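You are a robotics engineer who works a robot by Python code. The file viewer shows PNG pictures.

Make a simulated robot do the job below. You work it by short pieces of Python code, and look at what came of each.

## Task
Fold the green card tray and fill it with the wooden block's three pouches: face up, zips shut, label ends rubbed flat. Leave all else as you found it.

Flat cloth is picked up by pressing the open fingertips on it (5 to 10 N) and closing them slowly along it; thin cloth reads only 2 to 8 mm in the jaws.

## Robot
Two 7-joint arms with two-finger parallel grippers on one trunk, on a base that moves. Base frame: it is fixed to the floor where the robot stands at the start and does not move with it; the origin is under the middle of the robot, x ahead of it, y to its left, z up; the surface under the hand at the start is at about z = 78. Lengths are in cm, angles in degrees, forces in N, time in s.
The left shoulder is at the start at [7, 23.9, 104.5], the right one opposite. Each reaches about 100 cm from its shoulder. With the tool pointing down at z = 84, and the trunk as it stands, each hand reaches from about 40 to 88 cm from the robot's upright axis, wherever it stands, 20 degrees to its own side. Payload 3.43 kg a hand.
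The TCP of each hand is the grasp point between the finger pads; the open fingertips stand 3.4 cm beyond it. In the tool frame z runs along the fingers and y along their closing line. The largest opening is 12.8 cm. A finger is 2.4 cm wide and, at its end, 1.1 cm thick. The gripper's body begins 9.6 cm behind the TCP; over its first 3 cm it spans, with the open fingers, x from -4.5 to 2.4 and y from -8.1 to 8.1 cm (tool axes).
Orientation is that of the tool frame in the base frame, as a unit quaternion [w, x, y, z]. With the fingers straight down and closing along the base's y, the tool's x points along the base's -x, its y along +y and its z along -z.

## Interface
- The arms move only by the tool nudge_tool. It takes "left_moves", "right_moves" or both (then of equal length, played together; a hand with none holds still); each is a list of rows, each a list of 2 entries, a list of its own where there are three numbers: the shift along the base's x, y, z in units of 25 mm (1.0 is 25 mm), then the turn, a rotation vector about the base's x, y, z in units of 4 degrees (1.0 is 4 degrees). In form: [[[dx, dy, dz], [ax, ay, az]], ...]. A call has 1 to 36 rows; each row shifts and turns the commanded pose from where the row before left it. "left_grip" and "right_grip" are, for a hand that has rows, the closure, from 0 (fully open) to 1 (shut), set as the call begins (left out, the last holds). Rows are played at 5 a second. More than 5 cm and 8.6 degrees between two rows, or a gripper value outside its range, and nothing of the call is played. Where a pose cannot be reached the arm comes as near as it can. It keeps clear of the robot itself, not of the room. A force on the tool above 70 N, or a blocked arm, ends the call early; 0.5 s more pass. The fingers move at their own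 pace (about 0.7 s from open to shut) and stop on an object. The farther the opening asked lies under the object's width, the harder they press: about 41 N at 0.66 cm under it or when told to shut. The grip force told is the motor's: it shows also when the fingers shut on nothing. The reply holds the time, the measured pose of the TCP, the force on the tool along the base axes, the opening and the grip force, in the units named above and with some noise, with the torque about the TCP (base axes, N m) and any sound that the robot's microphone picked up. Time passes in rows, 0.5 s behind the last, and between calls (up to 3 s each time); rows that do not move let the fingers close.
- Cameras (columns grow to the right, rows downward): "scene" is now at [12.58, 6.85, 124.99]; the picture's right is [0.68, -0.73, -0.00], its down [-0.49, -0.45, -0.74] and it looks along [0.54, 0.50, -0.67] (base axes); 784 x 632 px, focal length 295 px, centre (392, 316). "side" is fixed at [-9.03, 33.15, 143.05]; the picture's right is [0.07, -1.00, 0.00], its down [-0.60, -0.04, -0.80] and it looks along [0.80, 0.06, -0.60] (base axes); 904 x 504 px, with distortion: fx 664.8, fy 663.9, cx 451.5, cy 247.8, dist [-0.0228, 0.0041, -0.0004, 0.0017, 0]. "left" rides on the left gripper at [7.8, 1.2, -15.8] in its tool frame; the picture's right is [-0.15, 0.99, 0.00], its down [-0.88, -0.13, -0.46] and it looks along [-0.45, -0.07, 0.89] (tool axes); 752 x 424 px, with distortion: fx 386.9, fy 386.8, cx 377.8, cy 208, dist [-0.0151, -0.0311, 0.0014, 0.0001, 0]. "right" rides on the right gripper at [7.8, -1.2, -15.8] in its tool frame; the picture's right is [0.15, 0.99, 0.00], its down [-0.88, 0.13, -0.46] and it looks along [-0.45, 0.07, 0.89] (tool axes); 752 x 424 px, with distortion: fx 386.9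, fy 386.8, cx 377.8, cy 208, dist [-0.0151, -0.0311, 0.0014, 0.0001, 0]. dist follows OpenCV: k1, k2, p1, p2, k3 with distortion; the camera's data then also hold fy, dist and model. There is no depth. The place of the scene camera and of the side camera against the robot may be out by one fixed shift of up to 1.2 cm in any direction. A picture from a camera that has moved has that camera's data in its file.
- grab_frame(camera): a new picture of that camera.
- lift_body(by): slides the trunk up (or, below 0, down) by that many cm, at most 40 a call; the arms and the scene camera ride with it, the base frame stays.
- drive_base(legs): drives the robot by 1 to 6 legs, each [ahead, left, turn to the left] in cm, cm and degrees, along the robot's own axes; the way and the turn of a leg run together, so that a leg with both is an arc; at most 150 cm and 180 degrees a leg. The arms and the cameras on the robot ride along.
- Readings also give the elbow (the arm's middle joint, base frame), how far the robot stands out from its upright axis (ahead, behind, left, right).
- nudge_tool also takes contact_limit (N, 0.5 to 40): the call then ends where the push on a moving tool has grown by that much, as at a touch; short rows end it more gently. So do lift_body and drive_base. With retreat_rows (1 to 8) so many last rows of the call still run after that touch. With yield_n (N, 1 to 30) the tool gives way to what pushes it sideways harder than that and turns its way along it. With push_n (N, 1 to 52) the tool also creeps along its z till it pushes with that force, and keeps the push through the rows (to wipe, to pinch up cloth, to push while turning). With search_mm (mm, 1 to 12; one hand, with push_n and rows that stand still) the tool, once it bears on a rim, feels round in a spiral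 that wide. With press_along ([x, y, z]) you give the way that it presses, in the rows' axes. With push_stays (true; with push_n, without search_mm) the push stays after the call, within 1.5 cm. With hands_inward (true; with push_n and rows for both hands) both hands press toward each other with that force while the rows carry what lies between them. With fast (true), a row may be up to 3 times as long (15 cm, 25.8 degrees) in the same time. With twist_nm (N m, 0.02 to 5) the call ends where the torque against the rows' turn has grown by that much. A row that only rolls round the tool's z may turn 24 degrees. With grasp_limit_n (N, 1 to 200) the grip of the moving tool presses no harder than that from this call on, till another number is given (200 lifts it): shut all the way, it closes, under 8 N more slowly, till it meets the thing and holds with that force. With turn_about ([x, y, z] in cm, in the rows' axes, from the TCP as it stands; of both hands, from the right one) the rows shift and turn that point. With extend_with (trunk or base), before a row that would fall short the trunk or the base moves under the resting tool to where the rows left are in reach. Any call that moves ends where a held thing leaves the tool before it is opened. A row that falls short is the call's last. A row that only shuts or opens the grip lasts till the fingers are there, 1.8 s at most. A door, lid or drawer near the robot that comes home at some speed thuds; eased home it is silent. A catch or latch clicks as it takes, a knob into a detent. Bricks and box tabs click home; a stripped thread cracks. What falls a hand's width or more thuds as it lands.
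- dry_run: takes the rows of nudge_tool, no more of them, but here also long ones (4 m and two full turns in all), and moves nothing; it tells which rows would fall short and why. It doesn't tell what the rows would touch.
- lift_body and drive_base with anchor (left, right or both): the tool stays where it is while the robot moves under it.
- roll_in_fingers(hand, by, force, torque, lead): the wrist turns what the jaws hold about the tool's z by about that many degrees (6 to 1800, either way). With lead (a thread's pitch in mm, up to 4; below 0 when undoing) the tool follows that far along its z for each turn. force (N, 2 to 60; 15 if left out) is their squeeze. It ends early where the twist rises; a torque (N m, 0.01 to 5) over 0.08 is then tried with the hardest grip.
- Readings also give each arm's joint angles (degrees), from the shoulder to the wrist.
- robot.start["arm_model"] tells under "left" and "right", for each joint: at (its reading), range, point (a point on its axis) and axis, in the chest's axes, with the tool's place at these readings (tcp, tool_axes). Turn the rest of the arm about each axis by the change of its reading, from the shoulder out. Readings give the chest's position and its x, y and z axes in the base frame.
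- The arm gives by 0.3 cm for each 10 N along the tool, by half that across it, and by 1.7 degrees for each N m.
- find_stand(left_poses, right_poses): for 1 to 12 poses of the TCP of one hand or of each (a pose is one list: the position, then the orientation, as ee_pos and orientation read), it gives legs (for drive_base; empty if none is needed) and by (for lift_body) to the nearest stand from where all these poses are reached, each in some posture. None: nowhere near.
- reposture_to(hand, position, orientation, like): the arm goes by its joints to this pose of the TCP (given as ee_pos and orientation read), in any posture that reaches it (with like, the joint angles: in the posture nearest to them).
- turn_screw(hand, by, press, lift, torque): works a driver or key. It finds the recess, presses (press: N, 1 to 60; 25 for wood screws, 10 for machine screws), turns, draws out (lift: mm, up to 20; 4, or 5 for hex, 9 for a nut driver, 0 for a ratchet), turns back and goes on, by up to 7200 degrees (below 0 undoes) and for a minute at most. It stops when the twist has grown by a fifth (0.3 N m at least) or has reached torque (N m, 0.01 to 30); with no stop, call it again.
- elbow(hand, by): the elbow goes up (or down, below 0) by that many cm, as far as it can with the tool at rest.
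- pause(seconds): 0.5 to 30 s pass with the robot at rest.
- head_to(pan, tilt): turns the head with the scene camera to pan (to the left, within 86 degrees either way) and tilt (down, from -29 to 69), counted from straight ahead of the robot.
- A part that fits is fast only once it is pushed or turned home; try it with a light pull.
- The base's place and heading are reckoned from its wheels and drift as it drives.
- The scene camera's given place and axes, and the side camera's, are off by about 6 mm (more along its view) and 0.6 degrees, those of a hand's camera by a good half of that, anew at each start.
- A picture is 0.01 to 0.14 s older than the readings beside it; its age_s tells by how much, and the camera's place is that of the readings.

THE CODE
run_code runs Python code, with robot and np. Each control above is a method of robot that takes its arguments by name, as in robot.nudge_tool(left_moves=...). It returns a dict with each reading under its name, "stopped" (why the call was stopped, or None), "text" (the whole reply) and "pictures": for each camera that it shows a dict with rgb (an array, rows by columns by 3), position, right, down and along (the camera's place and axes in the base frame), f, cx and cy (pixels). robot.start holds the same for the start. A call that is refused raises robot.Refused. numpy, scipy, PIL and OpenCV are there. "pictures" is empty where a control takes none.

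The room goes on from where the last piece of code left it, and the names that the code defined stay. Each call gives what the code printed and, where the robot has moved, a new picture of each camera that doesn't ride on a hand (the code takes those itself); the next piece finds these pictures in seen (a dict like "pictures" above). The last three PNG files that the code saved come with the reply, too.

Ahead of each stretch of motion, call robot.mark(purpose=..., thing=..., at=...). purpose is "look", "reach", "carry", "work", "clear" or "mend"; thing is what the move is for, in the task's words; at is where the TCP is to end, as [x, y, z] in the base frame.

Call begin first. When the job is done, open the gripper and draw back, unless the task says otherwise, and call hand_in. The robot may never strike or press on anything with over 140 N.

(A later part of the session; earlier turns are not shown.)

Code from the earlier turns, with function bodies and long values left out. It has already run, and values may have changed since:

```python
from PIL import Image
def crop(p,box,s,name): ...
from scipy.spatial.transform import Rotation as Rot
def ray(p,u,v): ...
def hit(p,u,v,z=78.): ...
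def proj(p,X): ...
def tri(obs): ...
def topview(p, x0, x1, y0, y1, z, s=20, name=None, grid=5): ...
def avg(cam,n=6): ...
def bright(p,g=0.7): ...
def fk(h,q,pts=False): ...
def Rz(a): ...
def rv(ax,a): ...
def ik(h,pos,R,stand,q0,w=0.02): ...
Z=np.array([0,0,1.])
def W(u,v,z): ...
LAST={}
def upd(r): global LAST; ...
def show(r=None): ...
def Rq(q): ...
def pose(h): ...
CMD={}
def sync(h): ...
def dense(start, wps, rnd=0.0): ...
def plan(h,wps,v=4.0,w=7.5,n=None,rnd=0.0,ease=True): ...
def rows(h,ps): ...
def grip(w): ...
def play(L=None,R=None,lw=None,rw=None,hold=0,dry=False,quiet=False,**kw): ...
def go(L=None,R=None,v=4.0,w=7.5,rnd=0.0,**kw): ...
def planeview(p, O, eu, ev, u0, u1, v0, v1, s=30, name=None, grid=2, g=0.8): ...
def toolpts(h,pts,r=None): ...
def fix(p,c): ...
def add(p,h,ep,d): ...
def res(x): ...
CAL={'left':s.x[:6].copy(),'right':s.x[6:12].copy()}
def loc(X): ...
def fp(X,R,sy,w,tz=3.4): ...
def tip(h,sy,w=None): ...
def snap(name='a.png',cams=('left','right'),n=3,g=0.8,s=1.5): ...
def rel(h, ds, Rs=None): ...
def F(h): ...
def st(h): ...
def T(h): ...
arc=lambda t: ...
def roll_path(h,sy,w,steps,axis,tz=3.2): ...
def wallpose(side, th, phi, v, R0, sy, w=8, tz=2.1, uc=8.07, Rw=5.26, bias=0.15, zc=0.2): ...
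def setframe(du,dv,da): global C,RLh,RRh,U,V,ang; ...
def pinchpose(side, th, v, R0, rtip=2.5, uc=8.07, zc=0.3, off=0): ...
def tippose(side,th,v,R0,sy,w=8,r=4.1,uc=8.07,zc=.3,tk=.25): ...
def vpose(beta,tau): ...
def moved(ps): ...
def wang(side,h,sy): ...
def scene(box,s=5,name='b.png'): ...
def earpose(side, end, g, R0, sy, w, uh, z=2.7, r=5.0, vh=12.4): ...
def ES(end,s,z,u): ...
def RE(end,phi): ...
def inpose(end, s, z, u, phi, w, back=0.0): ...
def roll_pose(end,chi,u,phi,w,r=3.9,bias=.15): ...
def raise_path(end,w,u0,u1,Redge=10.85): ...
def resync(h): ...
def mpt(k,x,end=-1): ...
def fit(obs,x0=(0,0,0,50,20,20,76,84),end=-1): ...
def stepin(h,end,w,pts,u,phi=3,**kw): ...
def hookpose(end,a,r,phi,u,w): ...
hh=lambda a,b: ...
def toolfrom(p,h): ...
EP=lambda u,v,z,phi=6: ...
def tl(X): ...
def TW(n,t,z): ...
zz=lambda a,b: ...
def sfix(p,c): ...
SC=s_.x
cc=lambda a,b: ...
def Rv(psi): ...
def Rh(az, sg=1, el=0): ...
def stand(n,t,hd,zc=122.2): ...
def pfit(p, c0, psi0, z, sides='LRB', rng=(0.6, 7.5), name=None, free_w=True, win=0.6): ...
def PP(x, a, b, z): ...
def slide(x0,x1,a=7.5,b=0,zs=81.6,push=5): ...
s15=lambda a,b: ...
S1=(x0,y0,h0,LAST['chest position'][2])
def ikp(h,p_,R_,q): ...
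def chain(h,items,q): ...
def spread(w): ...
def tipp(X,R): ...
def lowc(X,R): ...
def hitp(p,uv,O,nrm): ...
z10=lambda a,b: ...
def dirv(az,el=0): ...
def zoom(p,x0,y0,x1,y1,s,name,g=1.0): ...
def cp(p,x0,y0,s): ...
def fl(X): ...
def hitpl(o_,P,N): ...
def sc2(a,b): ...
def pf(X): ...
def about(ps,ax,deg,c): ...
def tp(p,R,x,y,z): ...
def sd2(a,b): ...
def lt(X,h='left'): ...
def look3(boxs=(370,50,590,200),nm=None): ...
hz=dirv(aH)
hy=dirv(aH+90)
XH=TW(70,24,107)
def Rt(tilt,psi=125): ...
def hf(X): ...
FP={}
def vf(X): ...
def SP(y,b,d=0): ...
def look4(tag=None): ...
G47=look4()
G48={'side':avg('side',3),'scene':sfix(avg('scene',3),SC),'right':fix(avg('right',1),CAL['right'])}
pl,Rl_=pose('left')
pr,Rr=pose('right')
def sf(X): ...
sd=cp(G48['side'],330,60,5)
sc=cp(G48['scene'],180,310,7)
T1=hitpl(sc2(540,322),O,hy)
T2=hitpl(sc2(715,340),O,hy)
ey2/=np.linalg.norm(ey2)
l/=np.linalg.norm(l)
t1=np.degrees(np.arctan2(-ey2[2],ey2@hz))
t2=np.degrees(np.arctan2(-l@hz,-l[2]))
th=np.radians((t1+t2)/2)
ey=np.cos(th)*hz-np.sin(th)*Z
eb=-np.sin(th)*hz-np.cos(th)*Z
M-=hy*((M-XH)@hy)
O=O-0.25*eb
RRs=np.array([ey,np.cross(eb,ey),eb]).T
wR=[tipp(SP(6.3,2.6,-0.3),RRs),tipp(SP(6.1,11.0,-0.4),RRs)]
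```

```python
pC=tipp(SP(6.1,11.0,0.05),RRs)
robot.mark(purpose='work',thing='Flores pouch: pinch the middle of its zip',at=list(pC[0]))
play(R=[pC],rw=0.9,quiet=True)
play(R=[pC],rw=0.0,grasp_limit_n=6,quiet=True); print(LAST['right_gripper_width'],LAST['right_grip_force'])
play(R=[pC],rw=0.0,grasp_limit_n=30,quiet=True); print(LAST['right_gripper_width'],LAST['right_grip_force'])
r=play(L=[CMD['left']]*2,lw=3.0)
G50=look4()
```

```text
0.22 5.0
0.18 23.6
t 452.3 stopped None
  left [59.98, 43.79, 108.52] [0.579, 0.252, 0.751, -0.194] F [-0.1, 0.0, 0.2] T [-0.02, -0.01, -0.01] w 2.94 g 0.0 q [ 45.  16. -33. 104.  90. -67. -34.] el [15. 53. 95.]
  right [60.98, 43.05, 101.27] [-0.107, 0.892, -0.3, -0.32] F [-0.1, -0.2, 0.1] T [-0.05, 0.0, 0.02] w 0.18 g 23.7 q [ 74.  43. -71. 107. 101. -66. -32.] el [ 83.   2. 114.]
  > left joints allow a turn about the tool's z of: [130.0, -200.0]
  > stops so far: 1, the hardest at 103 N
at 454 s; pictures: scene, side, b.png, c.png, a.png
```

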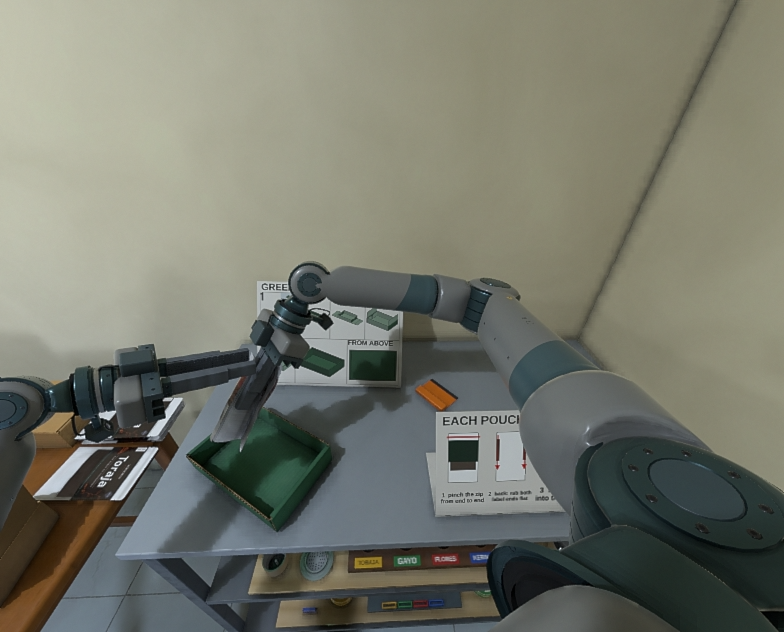

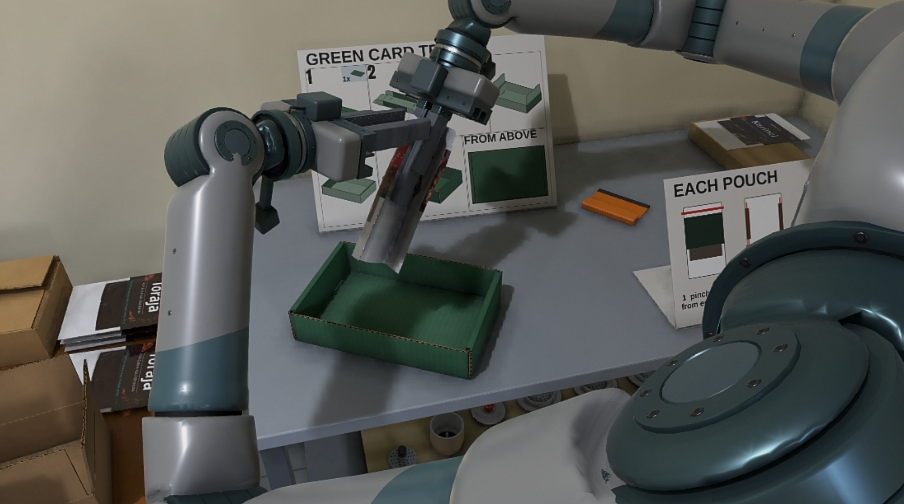

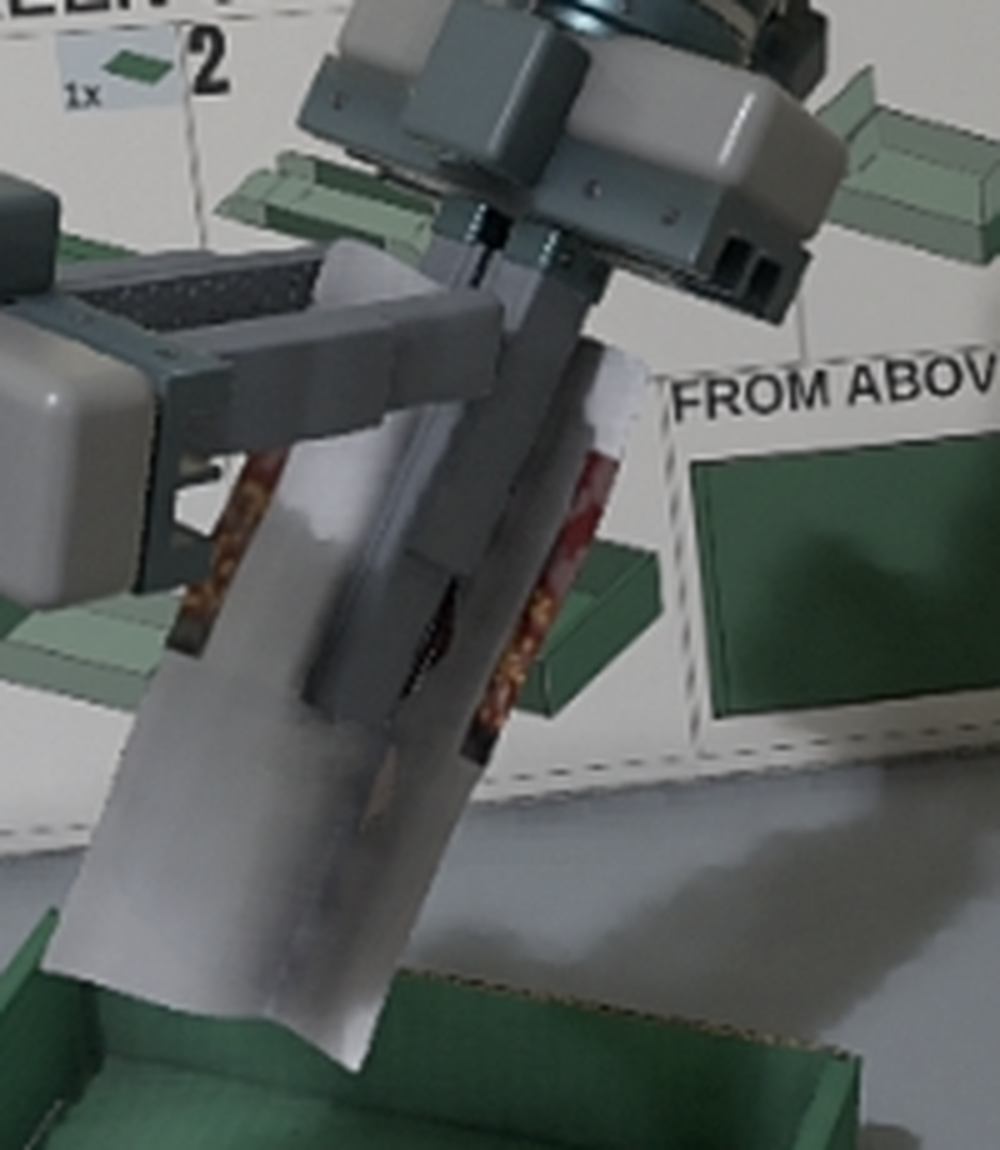

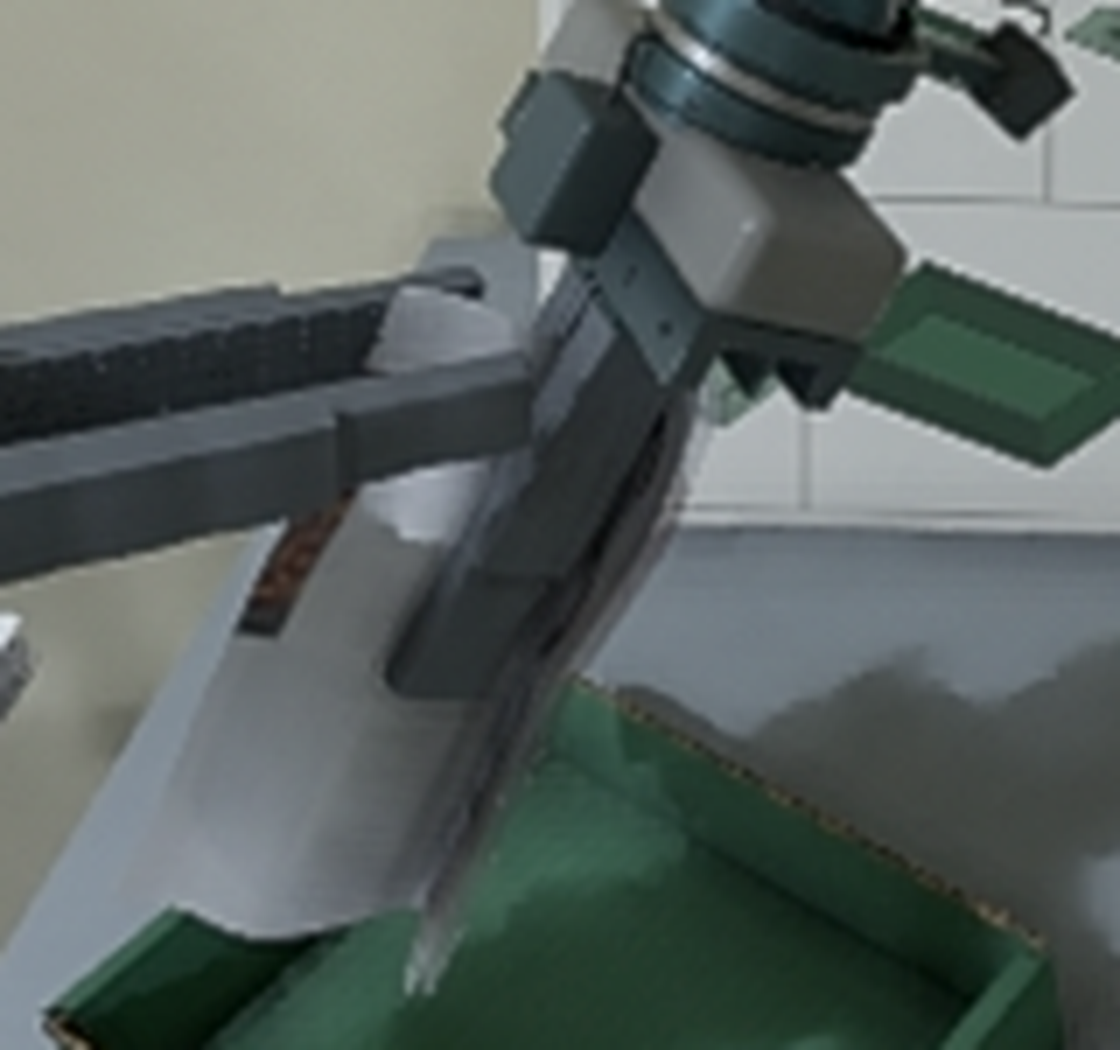

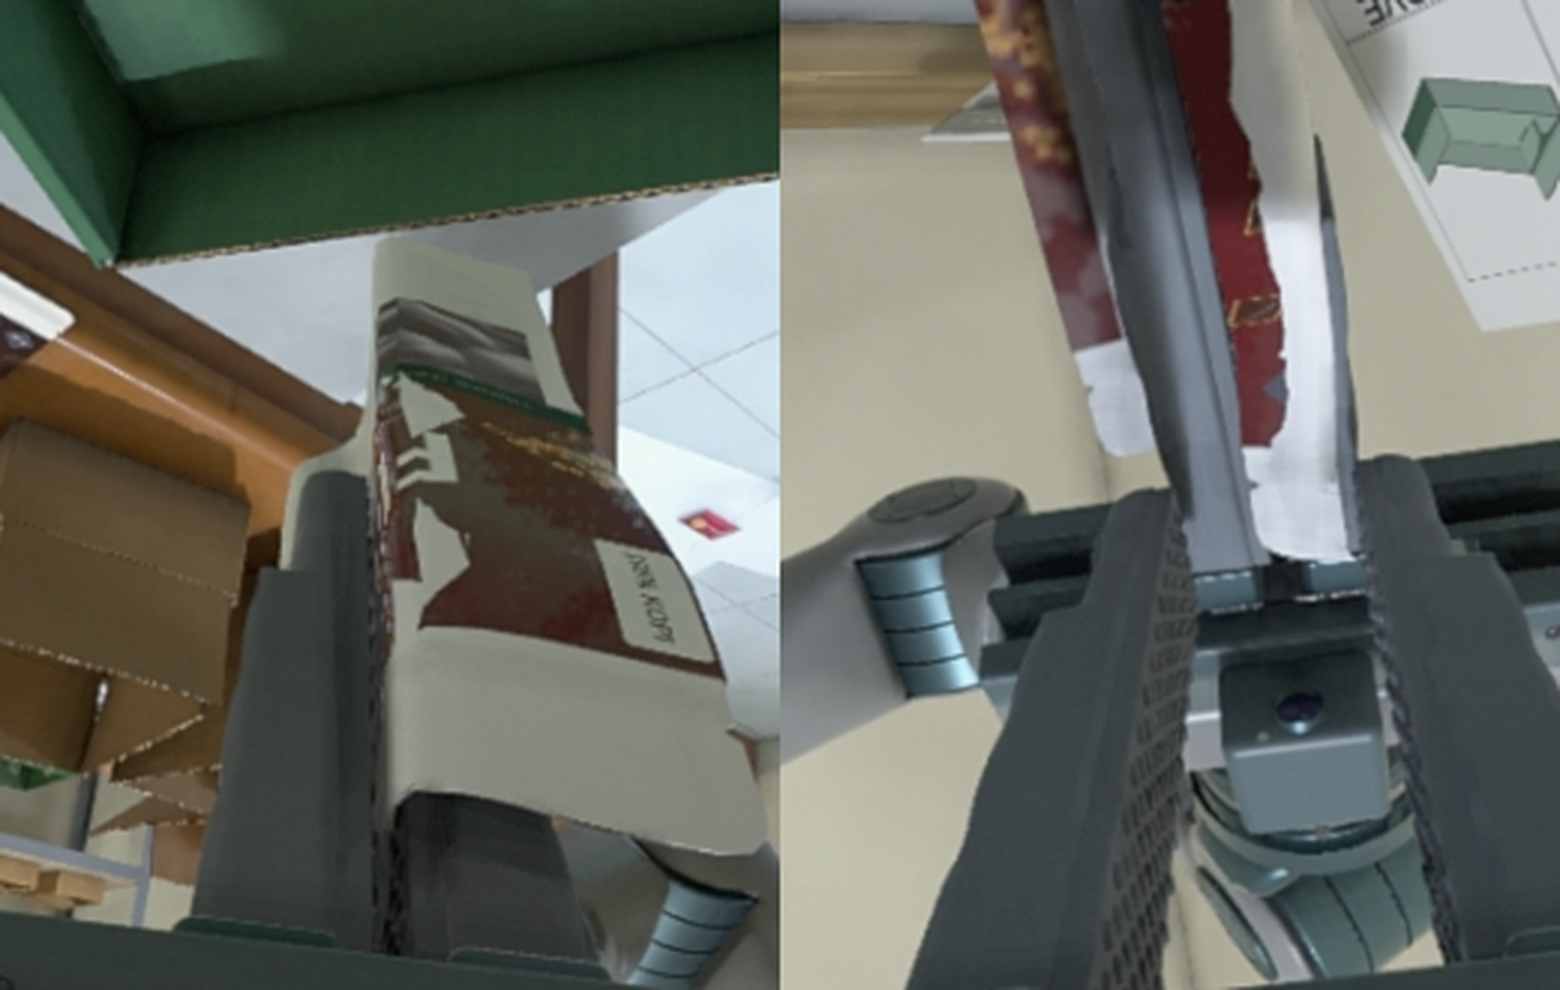

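```python
play(R=[pC]*3,rw=0.0,grasp_limit_n=4,quiet=True); print(LAST['right_gripper_width'],LAST['right_grip_force'])
G51=look4()
r=upd(robot.pause(seconds=0.5)); print(LAST['right_gripper_width'],LAST['right_grip_force'])
```

```text
0.19 5.0
0.19 4.9
at 462 s; pictures: scene, side, b.png, c.png, a.png
```

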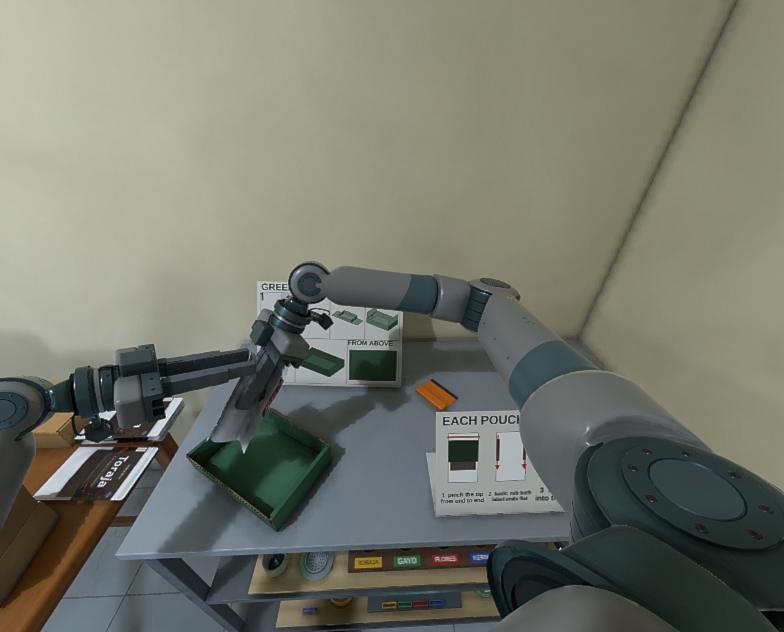

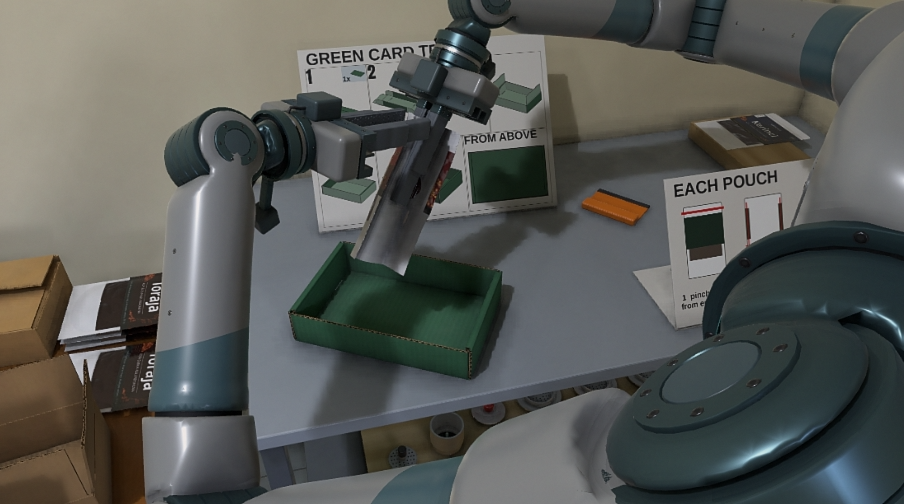

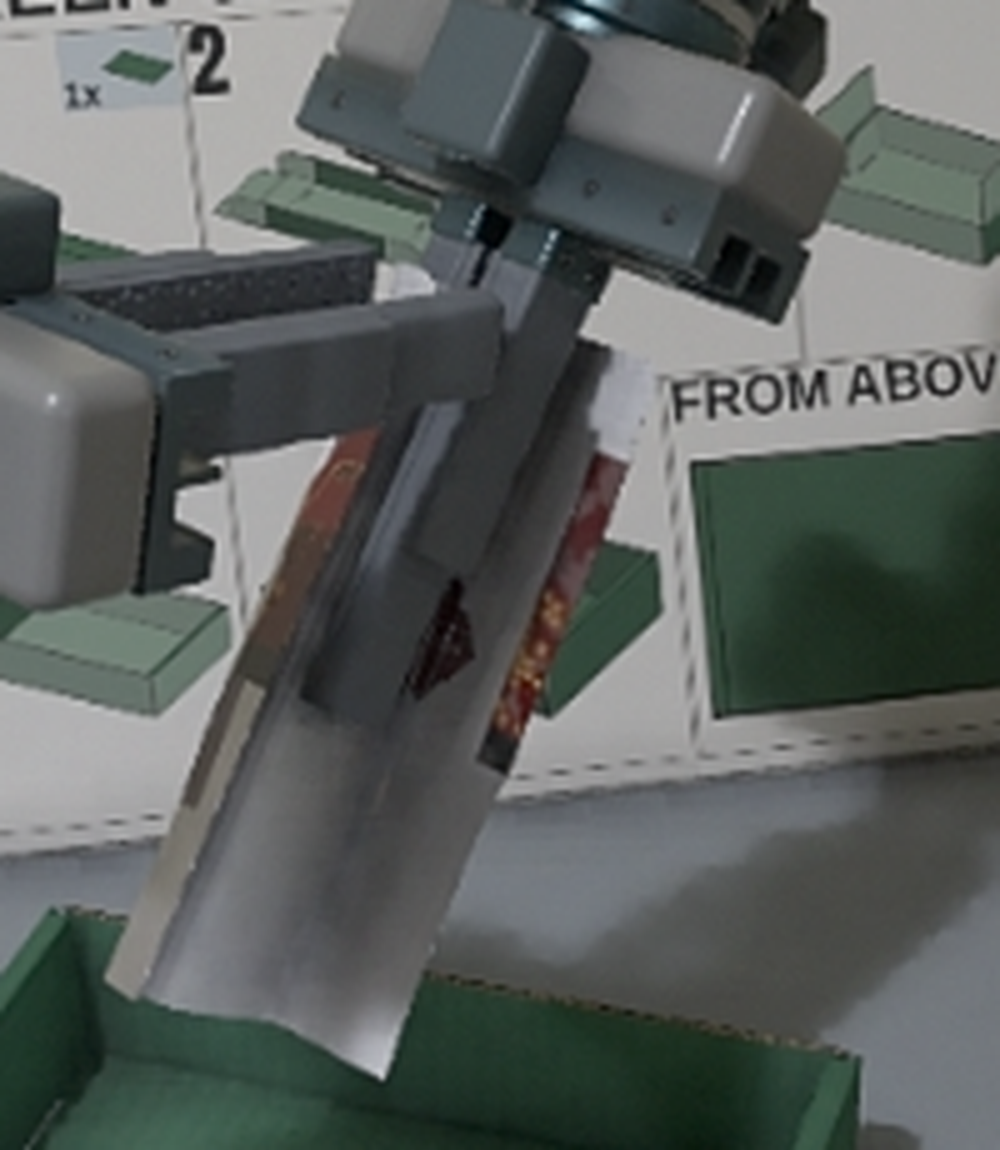

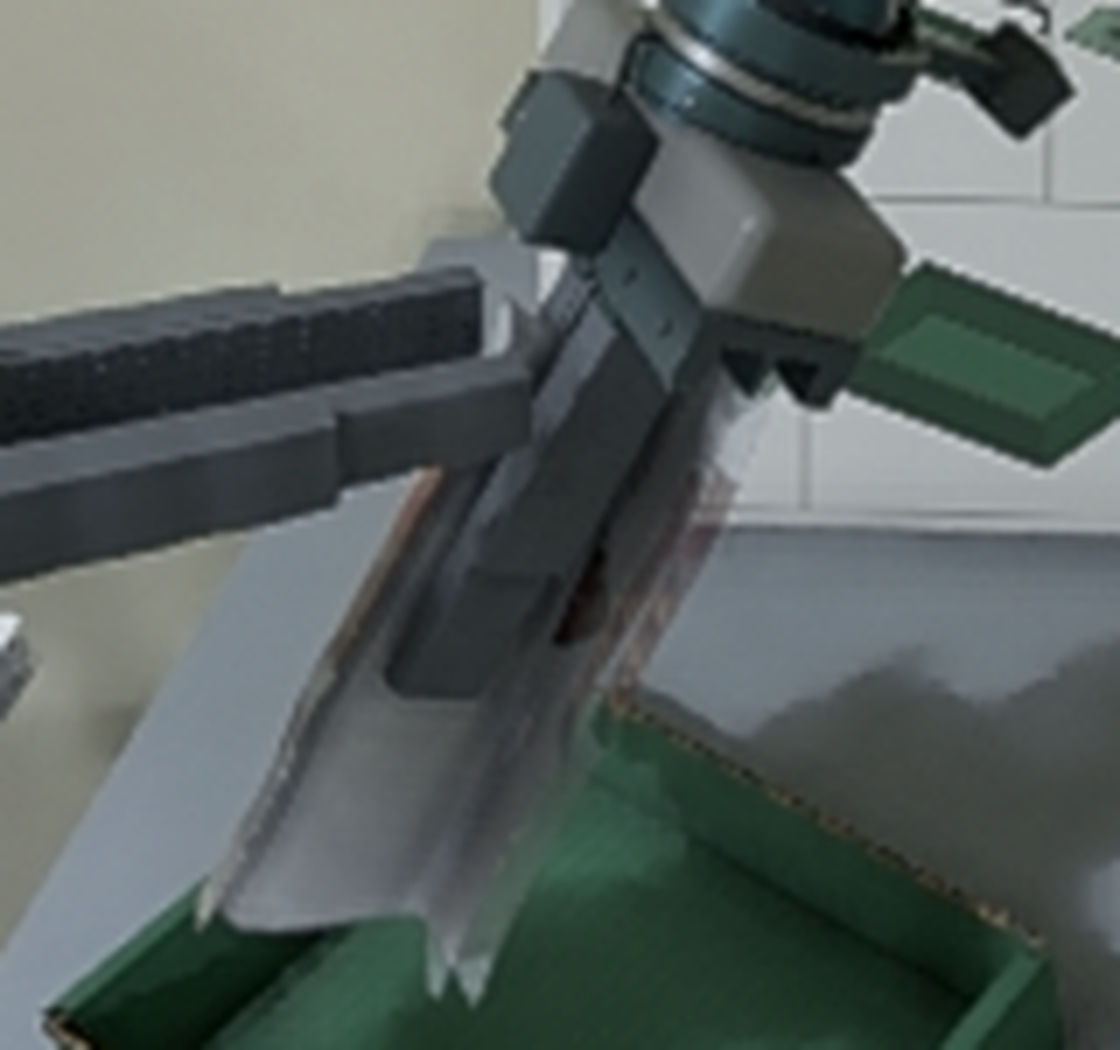

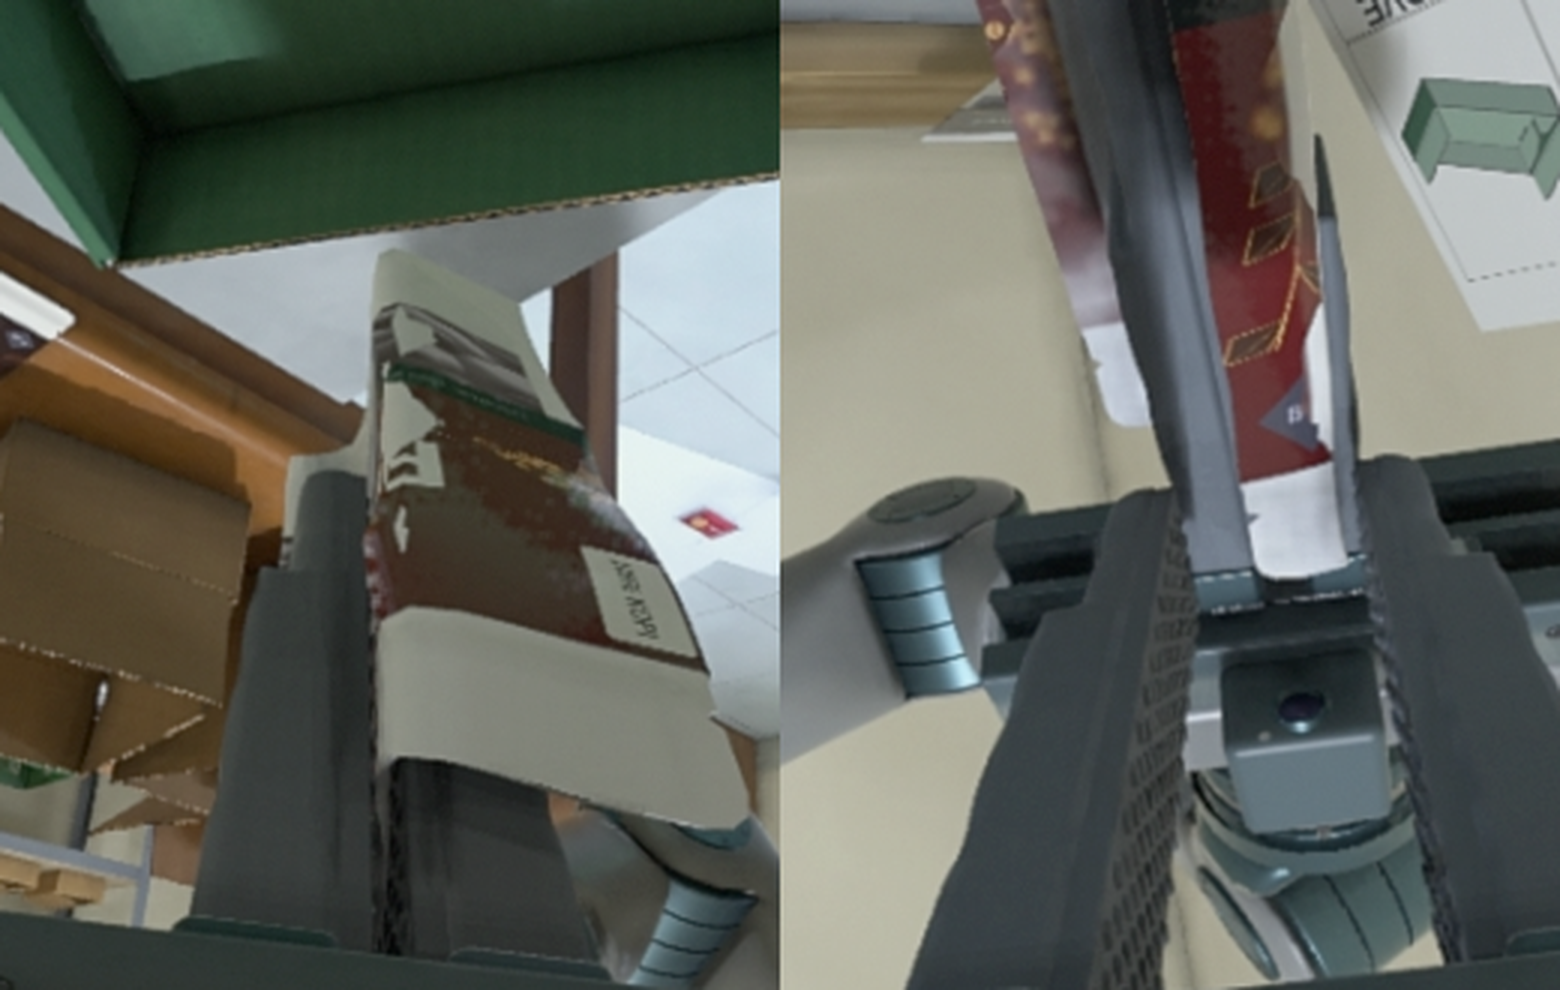

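```python
fr=[fix(avg('left',1),CAL['left']) for i in range(3)]
im=np.hstack([f['rgb'][0:260,270:470] for f in fr]); Image.fromarray((255*(im/255.)**.8).astype(np.uint8)).resize((im.shape[1]*3,im.shape[0]*3),Image.LANCZOS).save('a.png')
fs=[sfix(avg('scene',1),SC) for i in range(3)]
im=np.hstack([f['rgb'][330:460,200:300] for f in fs]); Image.fromarray((255*(im/255.)**.8).astype(np.uint8)).resize((im.shape[1]*6,im.shape[0]*6),Image.LANCZOS).save('b.png')
fd=[avg('side',1) for i in range(3)]
im=np.hstack([f['rgb'][90:290,345:475] for f in fd]); Image.fromarray((255*(im/255.)**.8).astype(np.uint8)).resize((im.shape[1]*5,im.shape[0]*5),Image.LANCZOS).save('c.png')
```

```text
at 469 s; pictures: a.png, b.png, c.png
```

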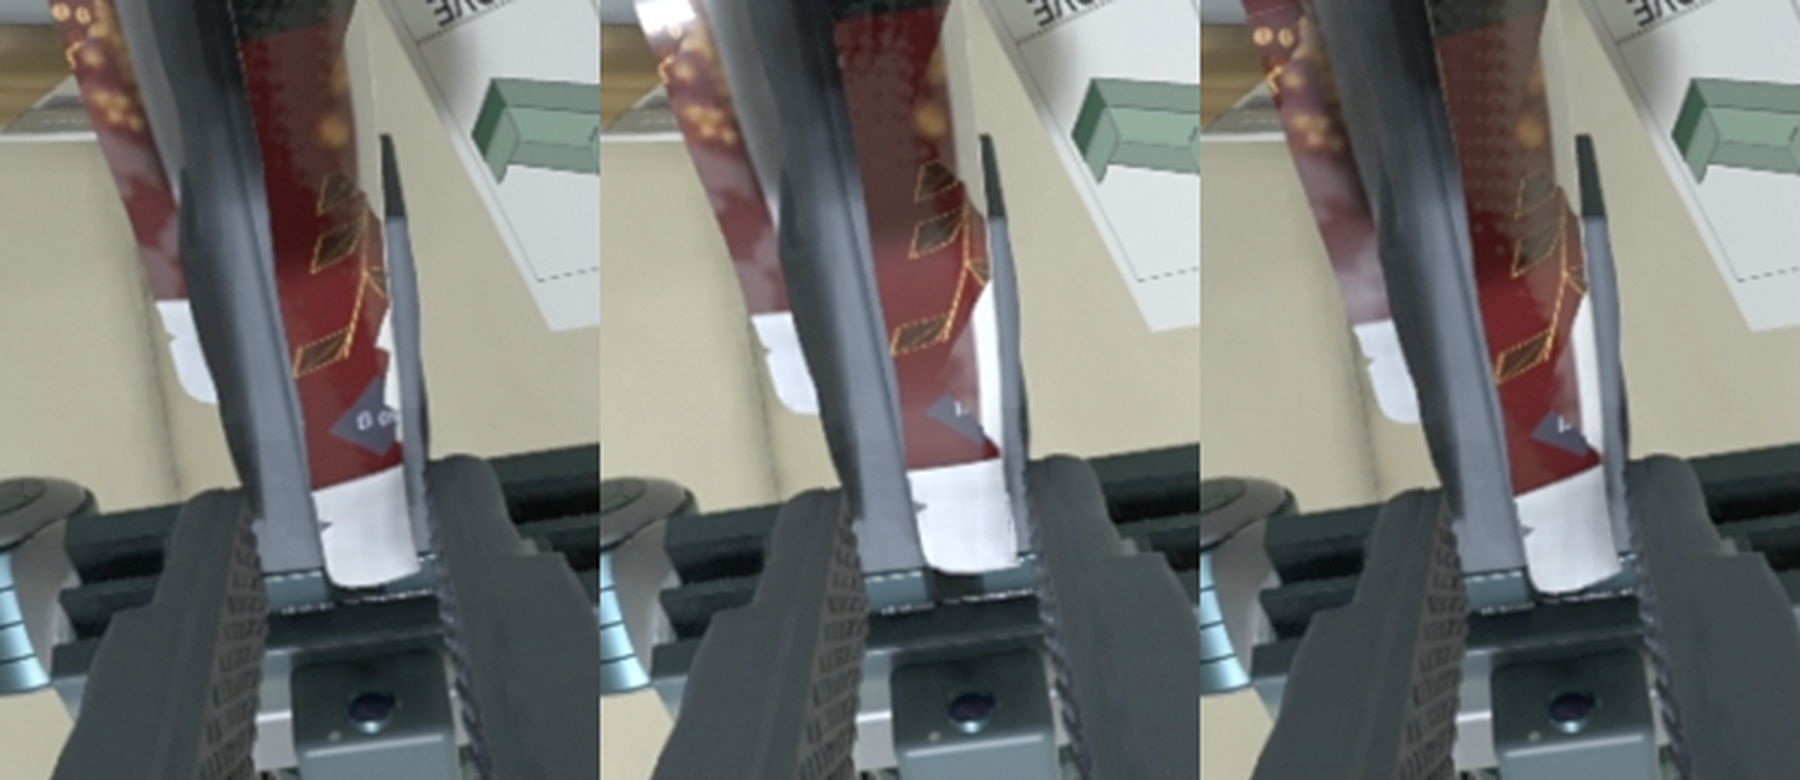

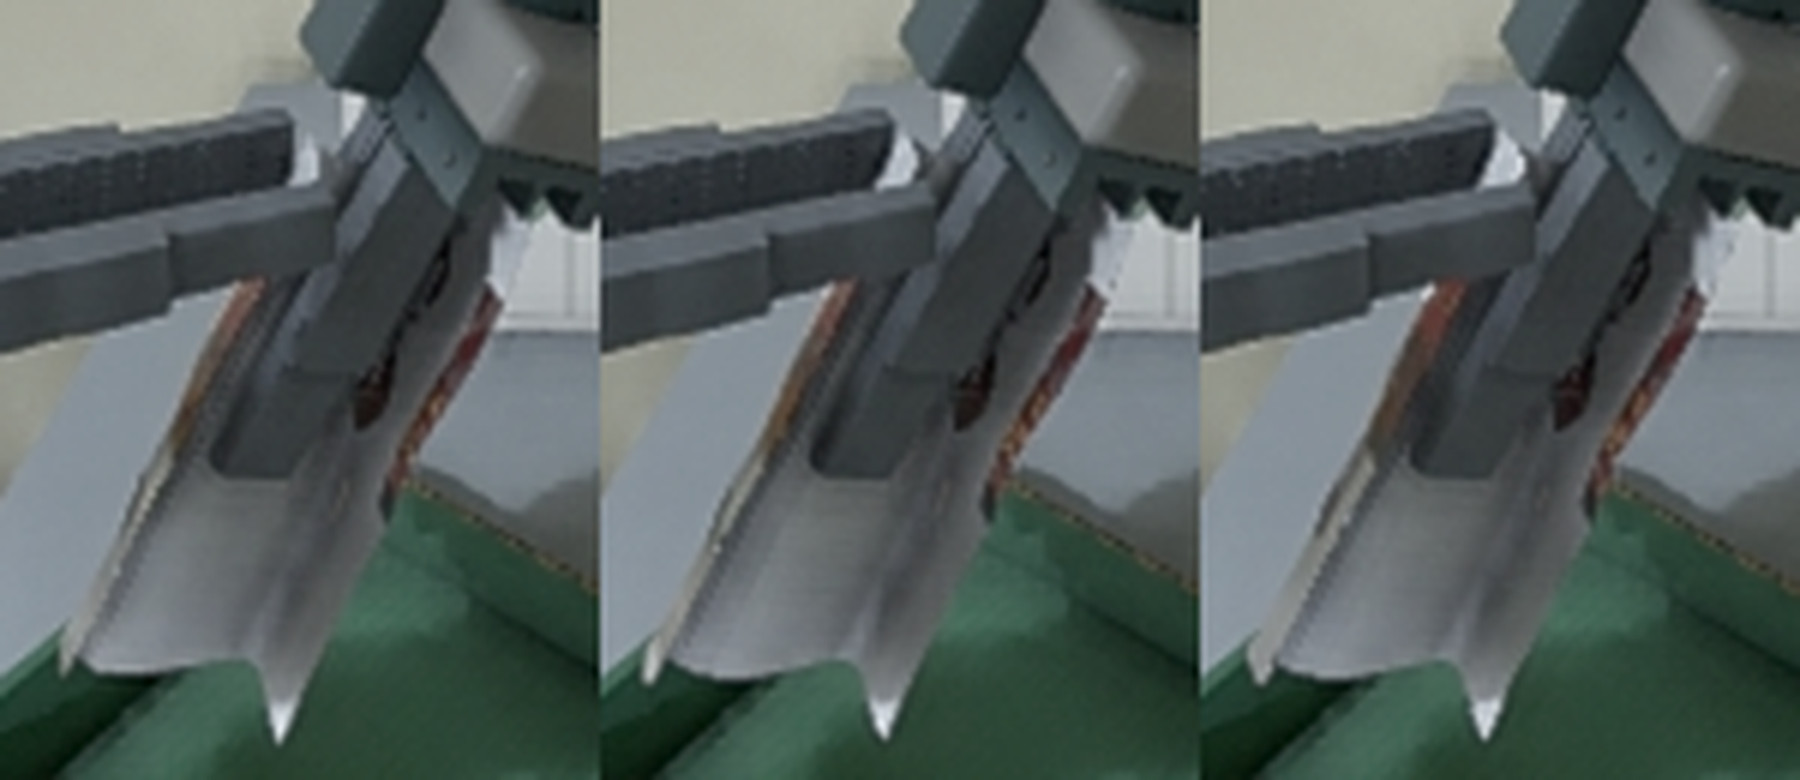

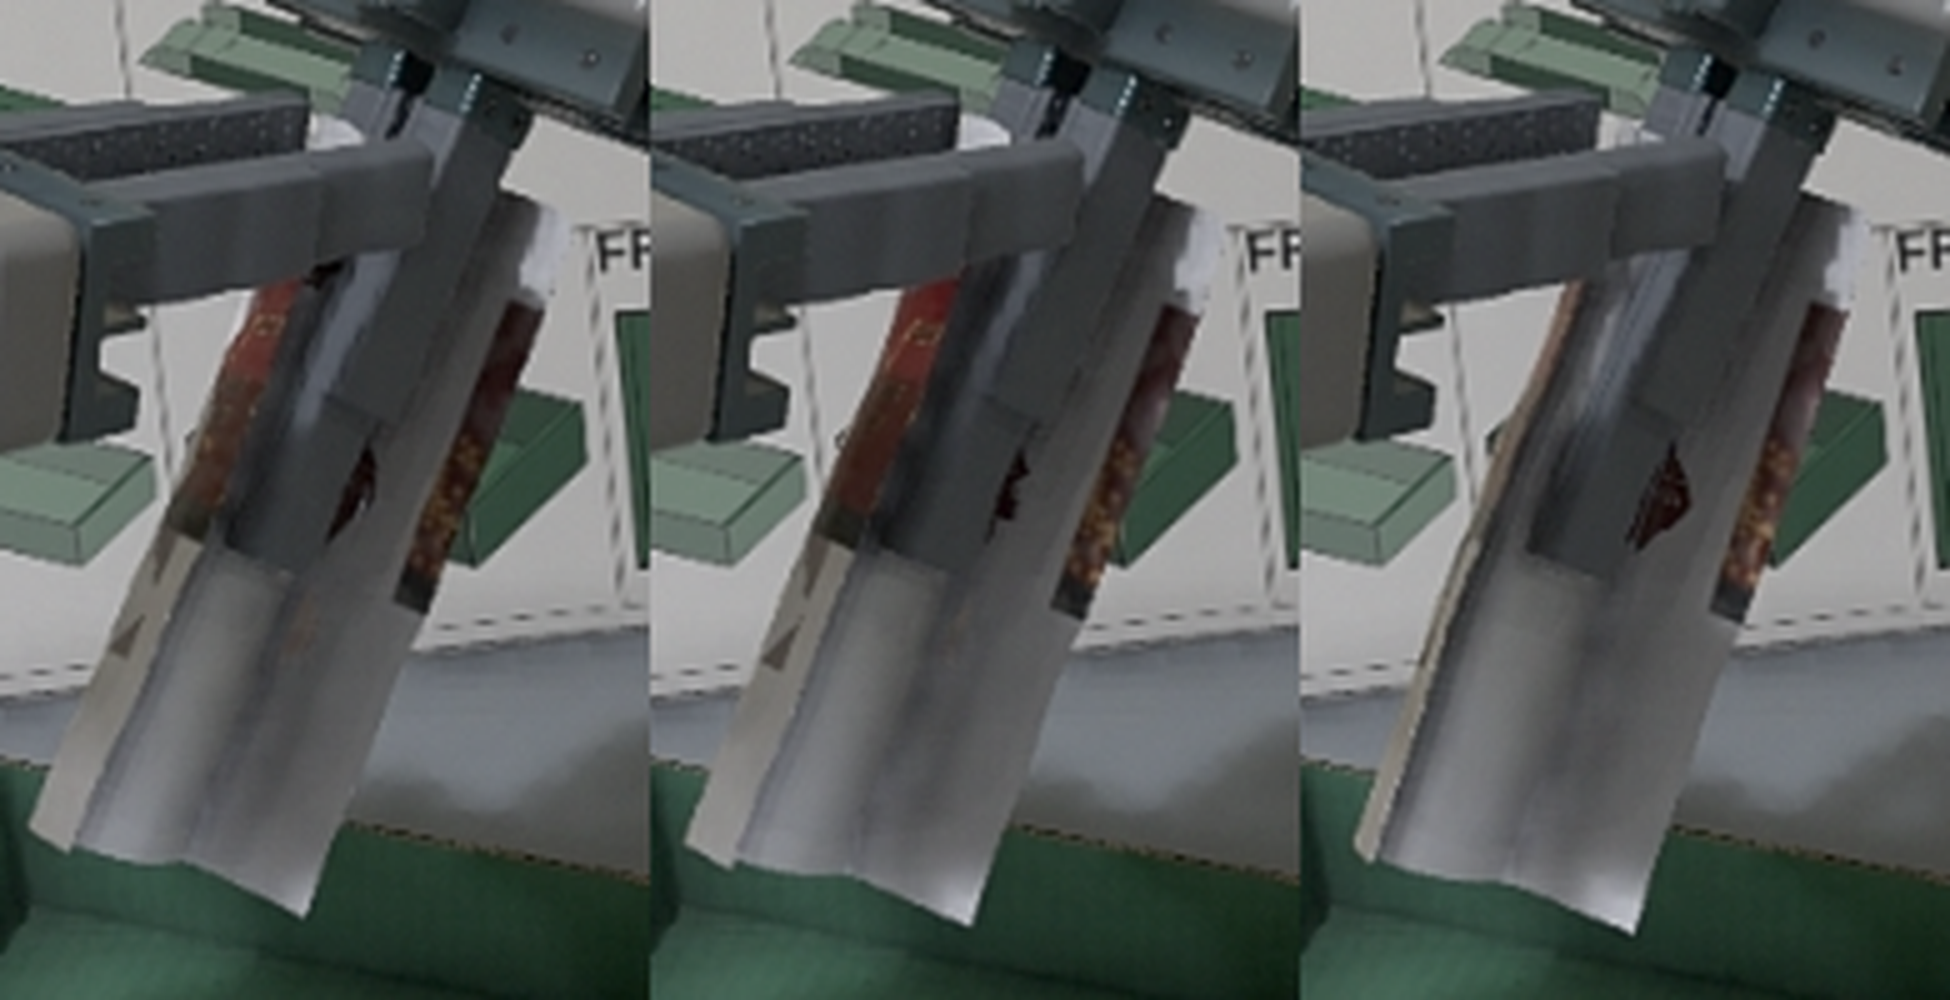

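```python
print(S1, LAST['chest position'])
S0=list(S1)
def withS(S,fn):
    global S1
    old=S1; S1=S
    try: return fn()
    finally: S1=old
qR=np.array(LAST['right_joint angles']); qL=np.array(LAST['left_joint angles'])
def slerp(a,b,t): return (a[0]+(b[0]-a[0])*t, Rot.from_rotvec(t*Rot.from_matrix(b[1]@a[1].T).as_rotvec()).as_matrix()@a[1])
def path(wps,k=3):
    out=[]
    for i,(a,b) in enumerate(zip(wps[:-1],wps[1:])): out+=[('%d.%d'%(i,j),*slerp(a,b,j/k)) for j in range(1,k+1)]
    return out
for dz in (0,12):
    S=list(S0); S[3]=122.2+dz; print('dz',dz)
    w=[(CMD['right'][0]+Z*dz,CMD['right'][1]),tipp(TW(70,4,100),Rv(180)),tipp(TW(70,2,92),Rh(0,1,88)@Rz(0)),tipp(TW(67,1,82),Rh(20,1,45))]
    w[2]=tipp(TW(70,2,92),Rh(-20,1,75))
    withS(S,lambda:chain('right',path(w,2),qR))
```

```text
(18.26, 1.59, 52.7, 121.73) [18.77, 1.93, 122.01]
dz 0
0.1      [ 81.  46. -75. 112. 100. -85. -52.] e 0.00 mg 29 elbow [ 80. -25. 118.] wrist [ 77.   8. 124.]
0.2      [ 93.  50. -86. 127.  96. -94. -69.] e 0.00 mg 16 elbow [ 79. -28. 124.] wrist [ 70.   4. 127.]
1.1      [ 94.  47. -95. 130.  88. -94. -98.] e 0.01 mg 13 elbow [ 80. -26. 124.] wrist [ 67.   5. 123.]
1.2      [  93.   45. -102.  135.   76.  -94. -125.] e 0.01 mg 8 elbow [ 80. -25. 123.] wrist [ 63.   4. 118.]
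2.1      [  92.   37. -121.  143.   49.  -95. -122.] e 1.68 mg 0 elbow [ 80. -19. 122.] wrist [ 56.   2. 110.]
2.2      [  72.   35. -128.  143.    9. -110. -137.] e 3.23 mg 0 elbow [ 78. -19. 109.] wrist [50. -3. 99.]
dz 12
0.1      [ 76.  46. -78. 112.  95. -80. -54.] e 0.00 mg 31 elbow [ 79. -26. 127.] wrist [ 77.   8. 130.]
0.2      [ 77.  50. -87. 126.  80. -90. -70.] e 0.00 mg 17 elbow [ 79. -29. 128.] wrist [ 70.   4. 127.]
1.1      [ 77.  47. -95. 127.  71. -91. -98.] e 0.00 mg 16 elbow [ 79. -26. 127.] wrist [ 67.   5. 123.]
1.2      [  78.   44. -106.  130.   59.  -90. -125.] e 0.01 mg 13 elbow [ 79. -24. 126.] wrist [ 63.   4. 118.]
2.1      [  75.   37. -124.  135.   30.  -94. -123.] e 0.01 mg 8 elbow [ 79. -20. 123.] wrist [ 55.   0. 110.]
2.2      [  48.   43. -114.  132.   -9. -101. -151.] e 0.01 mg 11 elbow [ 72. -28. 111.] wrist [ 49.  -6. 101.]
at 469 s; pictures: none, as the robot has not moved
```

```python
robot.mark(purpose='carry',thing='Flores pouch: raise the trunk to lay it face down',at=list(CMD['right'][0]))
r=upd(robot.lift_body(by=12,anchor='both')); show(r); sync('left'); sync('right')
S1=(S1[0],S1[1],S1[2],LAST['chest position'][2]-0.3)
qR=np.array(LAST['right_joint angles']); qL=np.array(LAST['left_joint angles'])
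RLe=Rh(-55,-1)
wL=[tipp(TW(62,28,106),Rot.from_rotvec(0.3*Rot.from_matrix(RLe@CMD['left'][1].T).as_rotvec()).as_matrix()@CMD['left'][1]),tipp(TW(48,19,97),RLe),tipp(TW(45,13,81),RLe)]
chain('left',[('w',*w_) for w_ in wL]+[('p1',*tipp(TW(52.5,2,78.3),RLe)),('p4',*tipp(TW(52.5,-8,78.3),RLe))],qL)
wR=[tipp(TW(73,12,101),Rv(150)),tipp(TW(72,3,99),Rv(205)),tipp(TW(72,0,92),Rh(-15,1,72)),tipp(TW(73.3,-0.5,84.3),Rh(10,1,45))]
chain('right',[('w',*w_) for w_ in wR],qR)
n=max(len(plan('right',wR,3,7.5,None,3)),len(plan('left',wL,3,7.5,None,3))); print(n)
PR=plan('right',wR,3,7.5,n,3); PL=plan('left',wL,3,7.5,n,3)
play(PL,PR,dry=True)
play(L=plan('left',wL+[tipp(TW(52.5,2,78.3),RLe),tipp(TW(52.5,-8,78.3),RLe)],4),dry=True)
```

```text
t 471.8 stopped None
  left [59.98, 43.79, 108.52] [0.579, 0.254, 0.75, -0.195] F [0.1, 0.3, 0.4] T [-0.01, 0.04, 0.01] w 2.94 g 0.1 q [ 35.  16. -34.  98.  90. -64. -49.] el [ 12.  49. 102.]
  right [61.04, 43.14, 101.02] [-0.109, 0.892, -0.298, -0.323] F [-0.2, -0.2, 0.1] T [0.02, 0.0, 0.03] w 0.19 g 6.2 q [ 64.  42. -75. 102.  95. -58. -40.] el [ 81.   1. 120.]
  > stops so far: 1, the hardest at 103 N
w        [ 27.  28. -27. 101. 107. -69. -34.] e 0.00 mg 42 elbow [ 16.  46. 101.] wrist [ 48.  50. 111.]
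w        [  1.  37. -31. 112. 120. -52.   2.] e 0.00 mg 31 elbow [-1. 41. 99.] wrist [33. 41. 97.]
w        [ -6.  26. -34.  91. 120. -60. -22.] e 0.00 mg 43 elbow [-1. 33. 95.] wrist [30. 35. 81.]
p1       [ -3.  13. -41.  82. 113. -53. -23.] e 0.00 mg 35 elbow [ 6. 26. 92.] wrist [37. 24. 78.]
p4       [ -6.   7. -46.  82. 107. -46. -24.] e 0.00 mg 29 elbow [ 6. 20. 91.] wrist [37. 14. 78.]
w        [ 81.  40. -88. 113.  83. -89. -43.] e 0.00 mg 25 elbow [ 80. -21. 129.] wrist [ 73.  12. 128.]
w        [ 81.  52. -92. 124.  80. -86. -98.] e 0.00 mg 19 elbow [ 79. -30. 129.] wrist [ 72.   3. 126.]
w        [  80.   47. -109.  131.   55.  -89. -130.] e 0.01 mg 12 elbow [ 79. -26. 127.] wrist [ 64.   2. 118.]
w        [  66.   41. -127.  131.    6. -100. -135.] e 0.01 mg 12 elbow [ 77. -24. 118.] wrist [ 55.  -4. 103.]
26
every row is in reach
every row is in reach
at 473 s; pictures: scene, side
```

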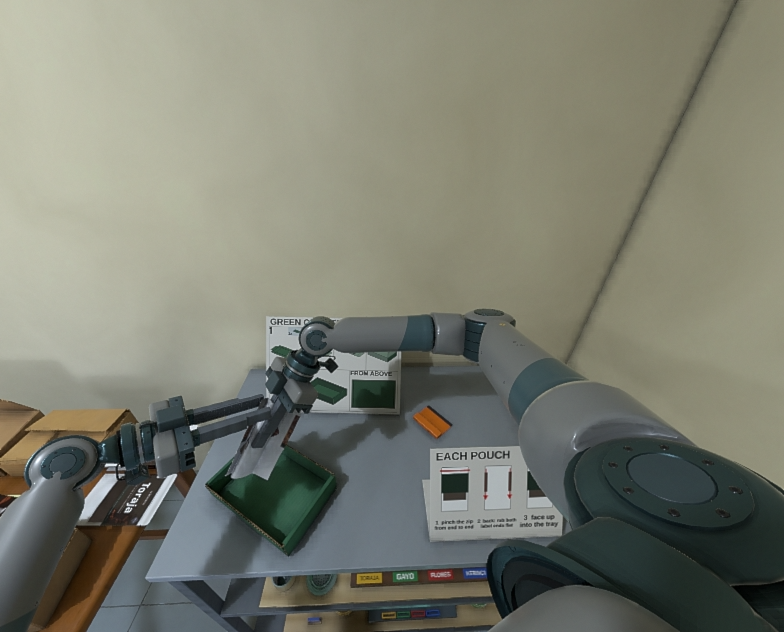

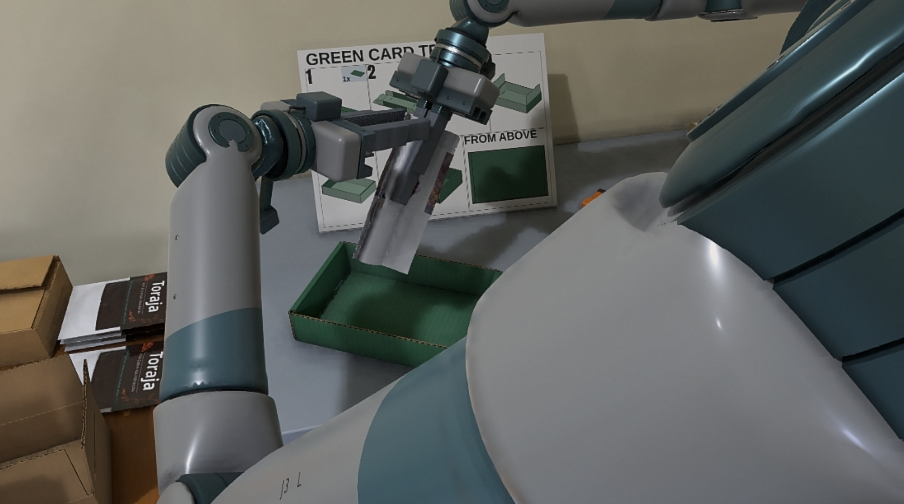

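```python
wR=[tipp(TW(73,12,101),Rv(150)),tipp(TW(75,3,99),Rv(205)),tipp(TW(78,0.5,94),Rh(-12,1,68)),tipp(TW(79.5,0.3,87.5),Rh(8,1,46)),tipp(TW(73.5,-0.6,83.0),Rh(8,1,43))]
n=max(len(plan('right',wR,3,7.5,None,2.5)),len(plan('left',wL,3,7.5,None,3))); print(n)
PR=plan('right',wR,3,7.5,n,2.5); PL=plan('left',wL,3,7.5,n,3)
play(PL,PR,dry=True)
robot.mark(purpose='carry',thing='Flores pouch: lay it face down on the table',at=list(wR[-1][0]))
r=play(PL,PR,hold=1)
G52={'scene':sfix(avg('scene',2),SC),'right':fix(avg('right',1),CAL['right']),'left':fix(avg('left',1),CAL['left'])}
zoom(G52['scene'],270,380,470,600,5,'c.png',0.9); zoom(G52['right'],0,0,752,424,2,'b.png',0.9); zoom(G52['left'],0,0,752,424,2,'a.png',0.9)
```

```text
28
every row is in reach
t 480.2 stopped None
  left [36.1, 28.4, 81.12] [0.314, -0.312, 0.634, -0.634] F [0.8, 0.3, 0.1] T [0.0, -0.01, 0.01] w 2.94 g 0.1 q [ -8.  24. -30.  91. 117. -63. -20.] el [-11.  29.  94.]
  right [67.97, 20.69, 85.41] [0.209, 0.488, 0.777, 0.338] F [-0.3, 0.5, -0.5] T [0.02, 0.01, 0.0] w 0.2 g 5.6 q [  62.   40. -125.  129.    3. -103. -134.] el [ 80.   0. 116.]
  > left joints allow a turn about the tool's z of: [150.0, -220.0]
  > right joints allow a turn about the tool's z of: [360.0, -60.0]
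  > stops so far: 1, the hardest at 103 N
at 481 s; pictures: scene, side, c.png, b.png, a.png
```

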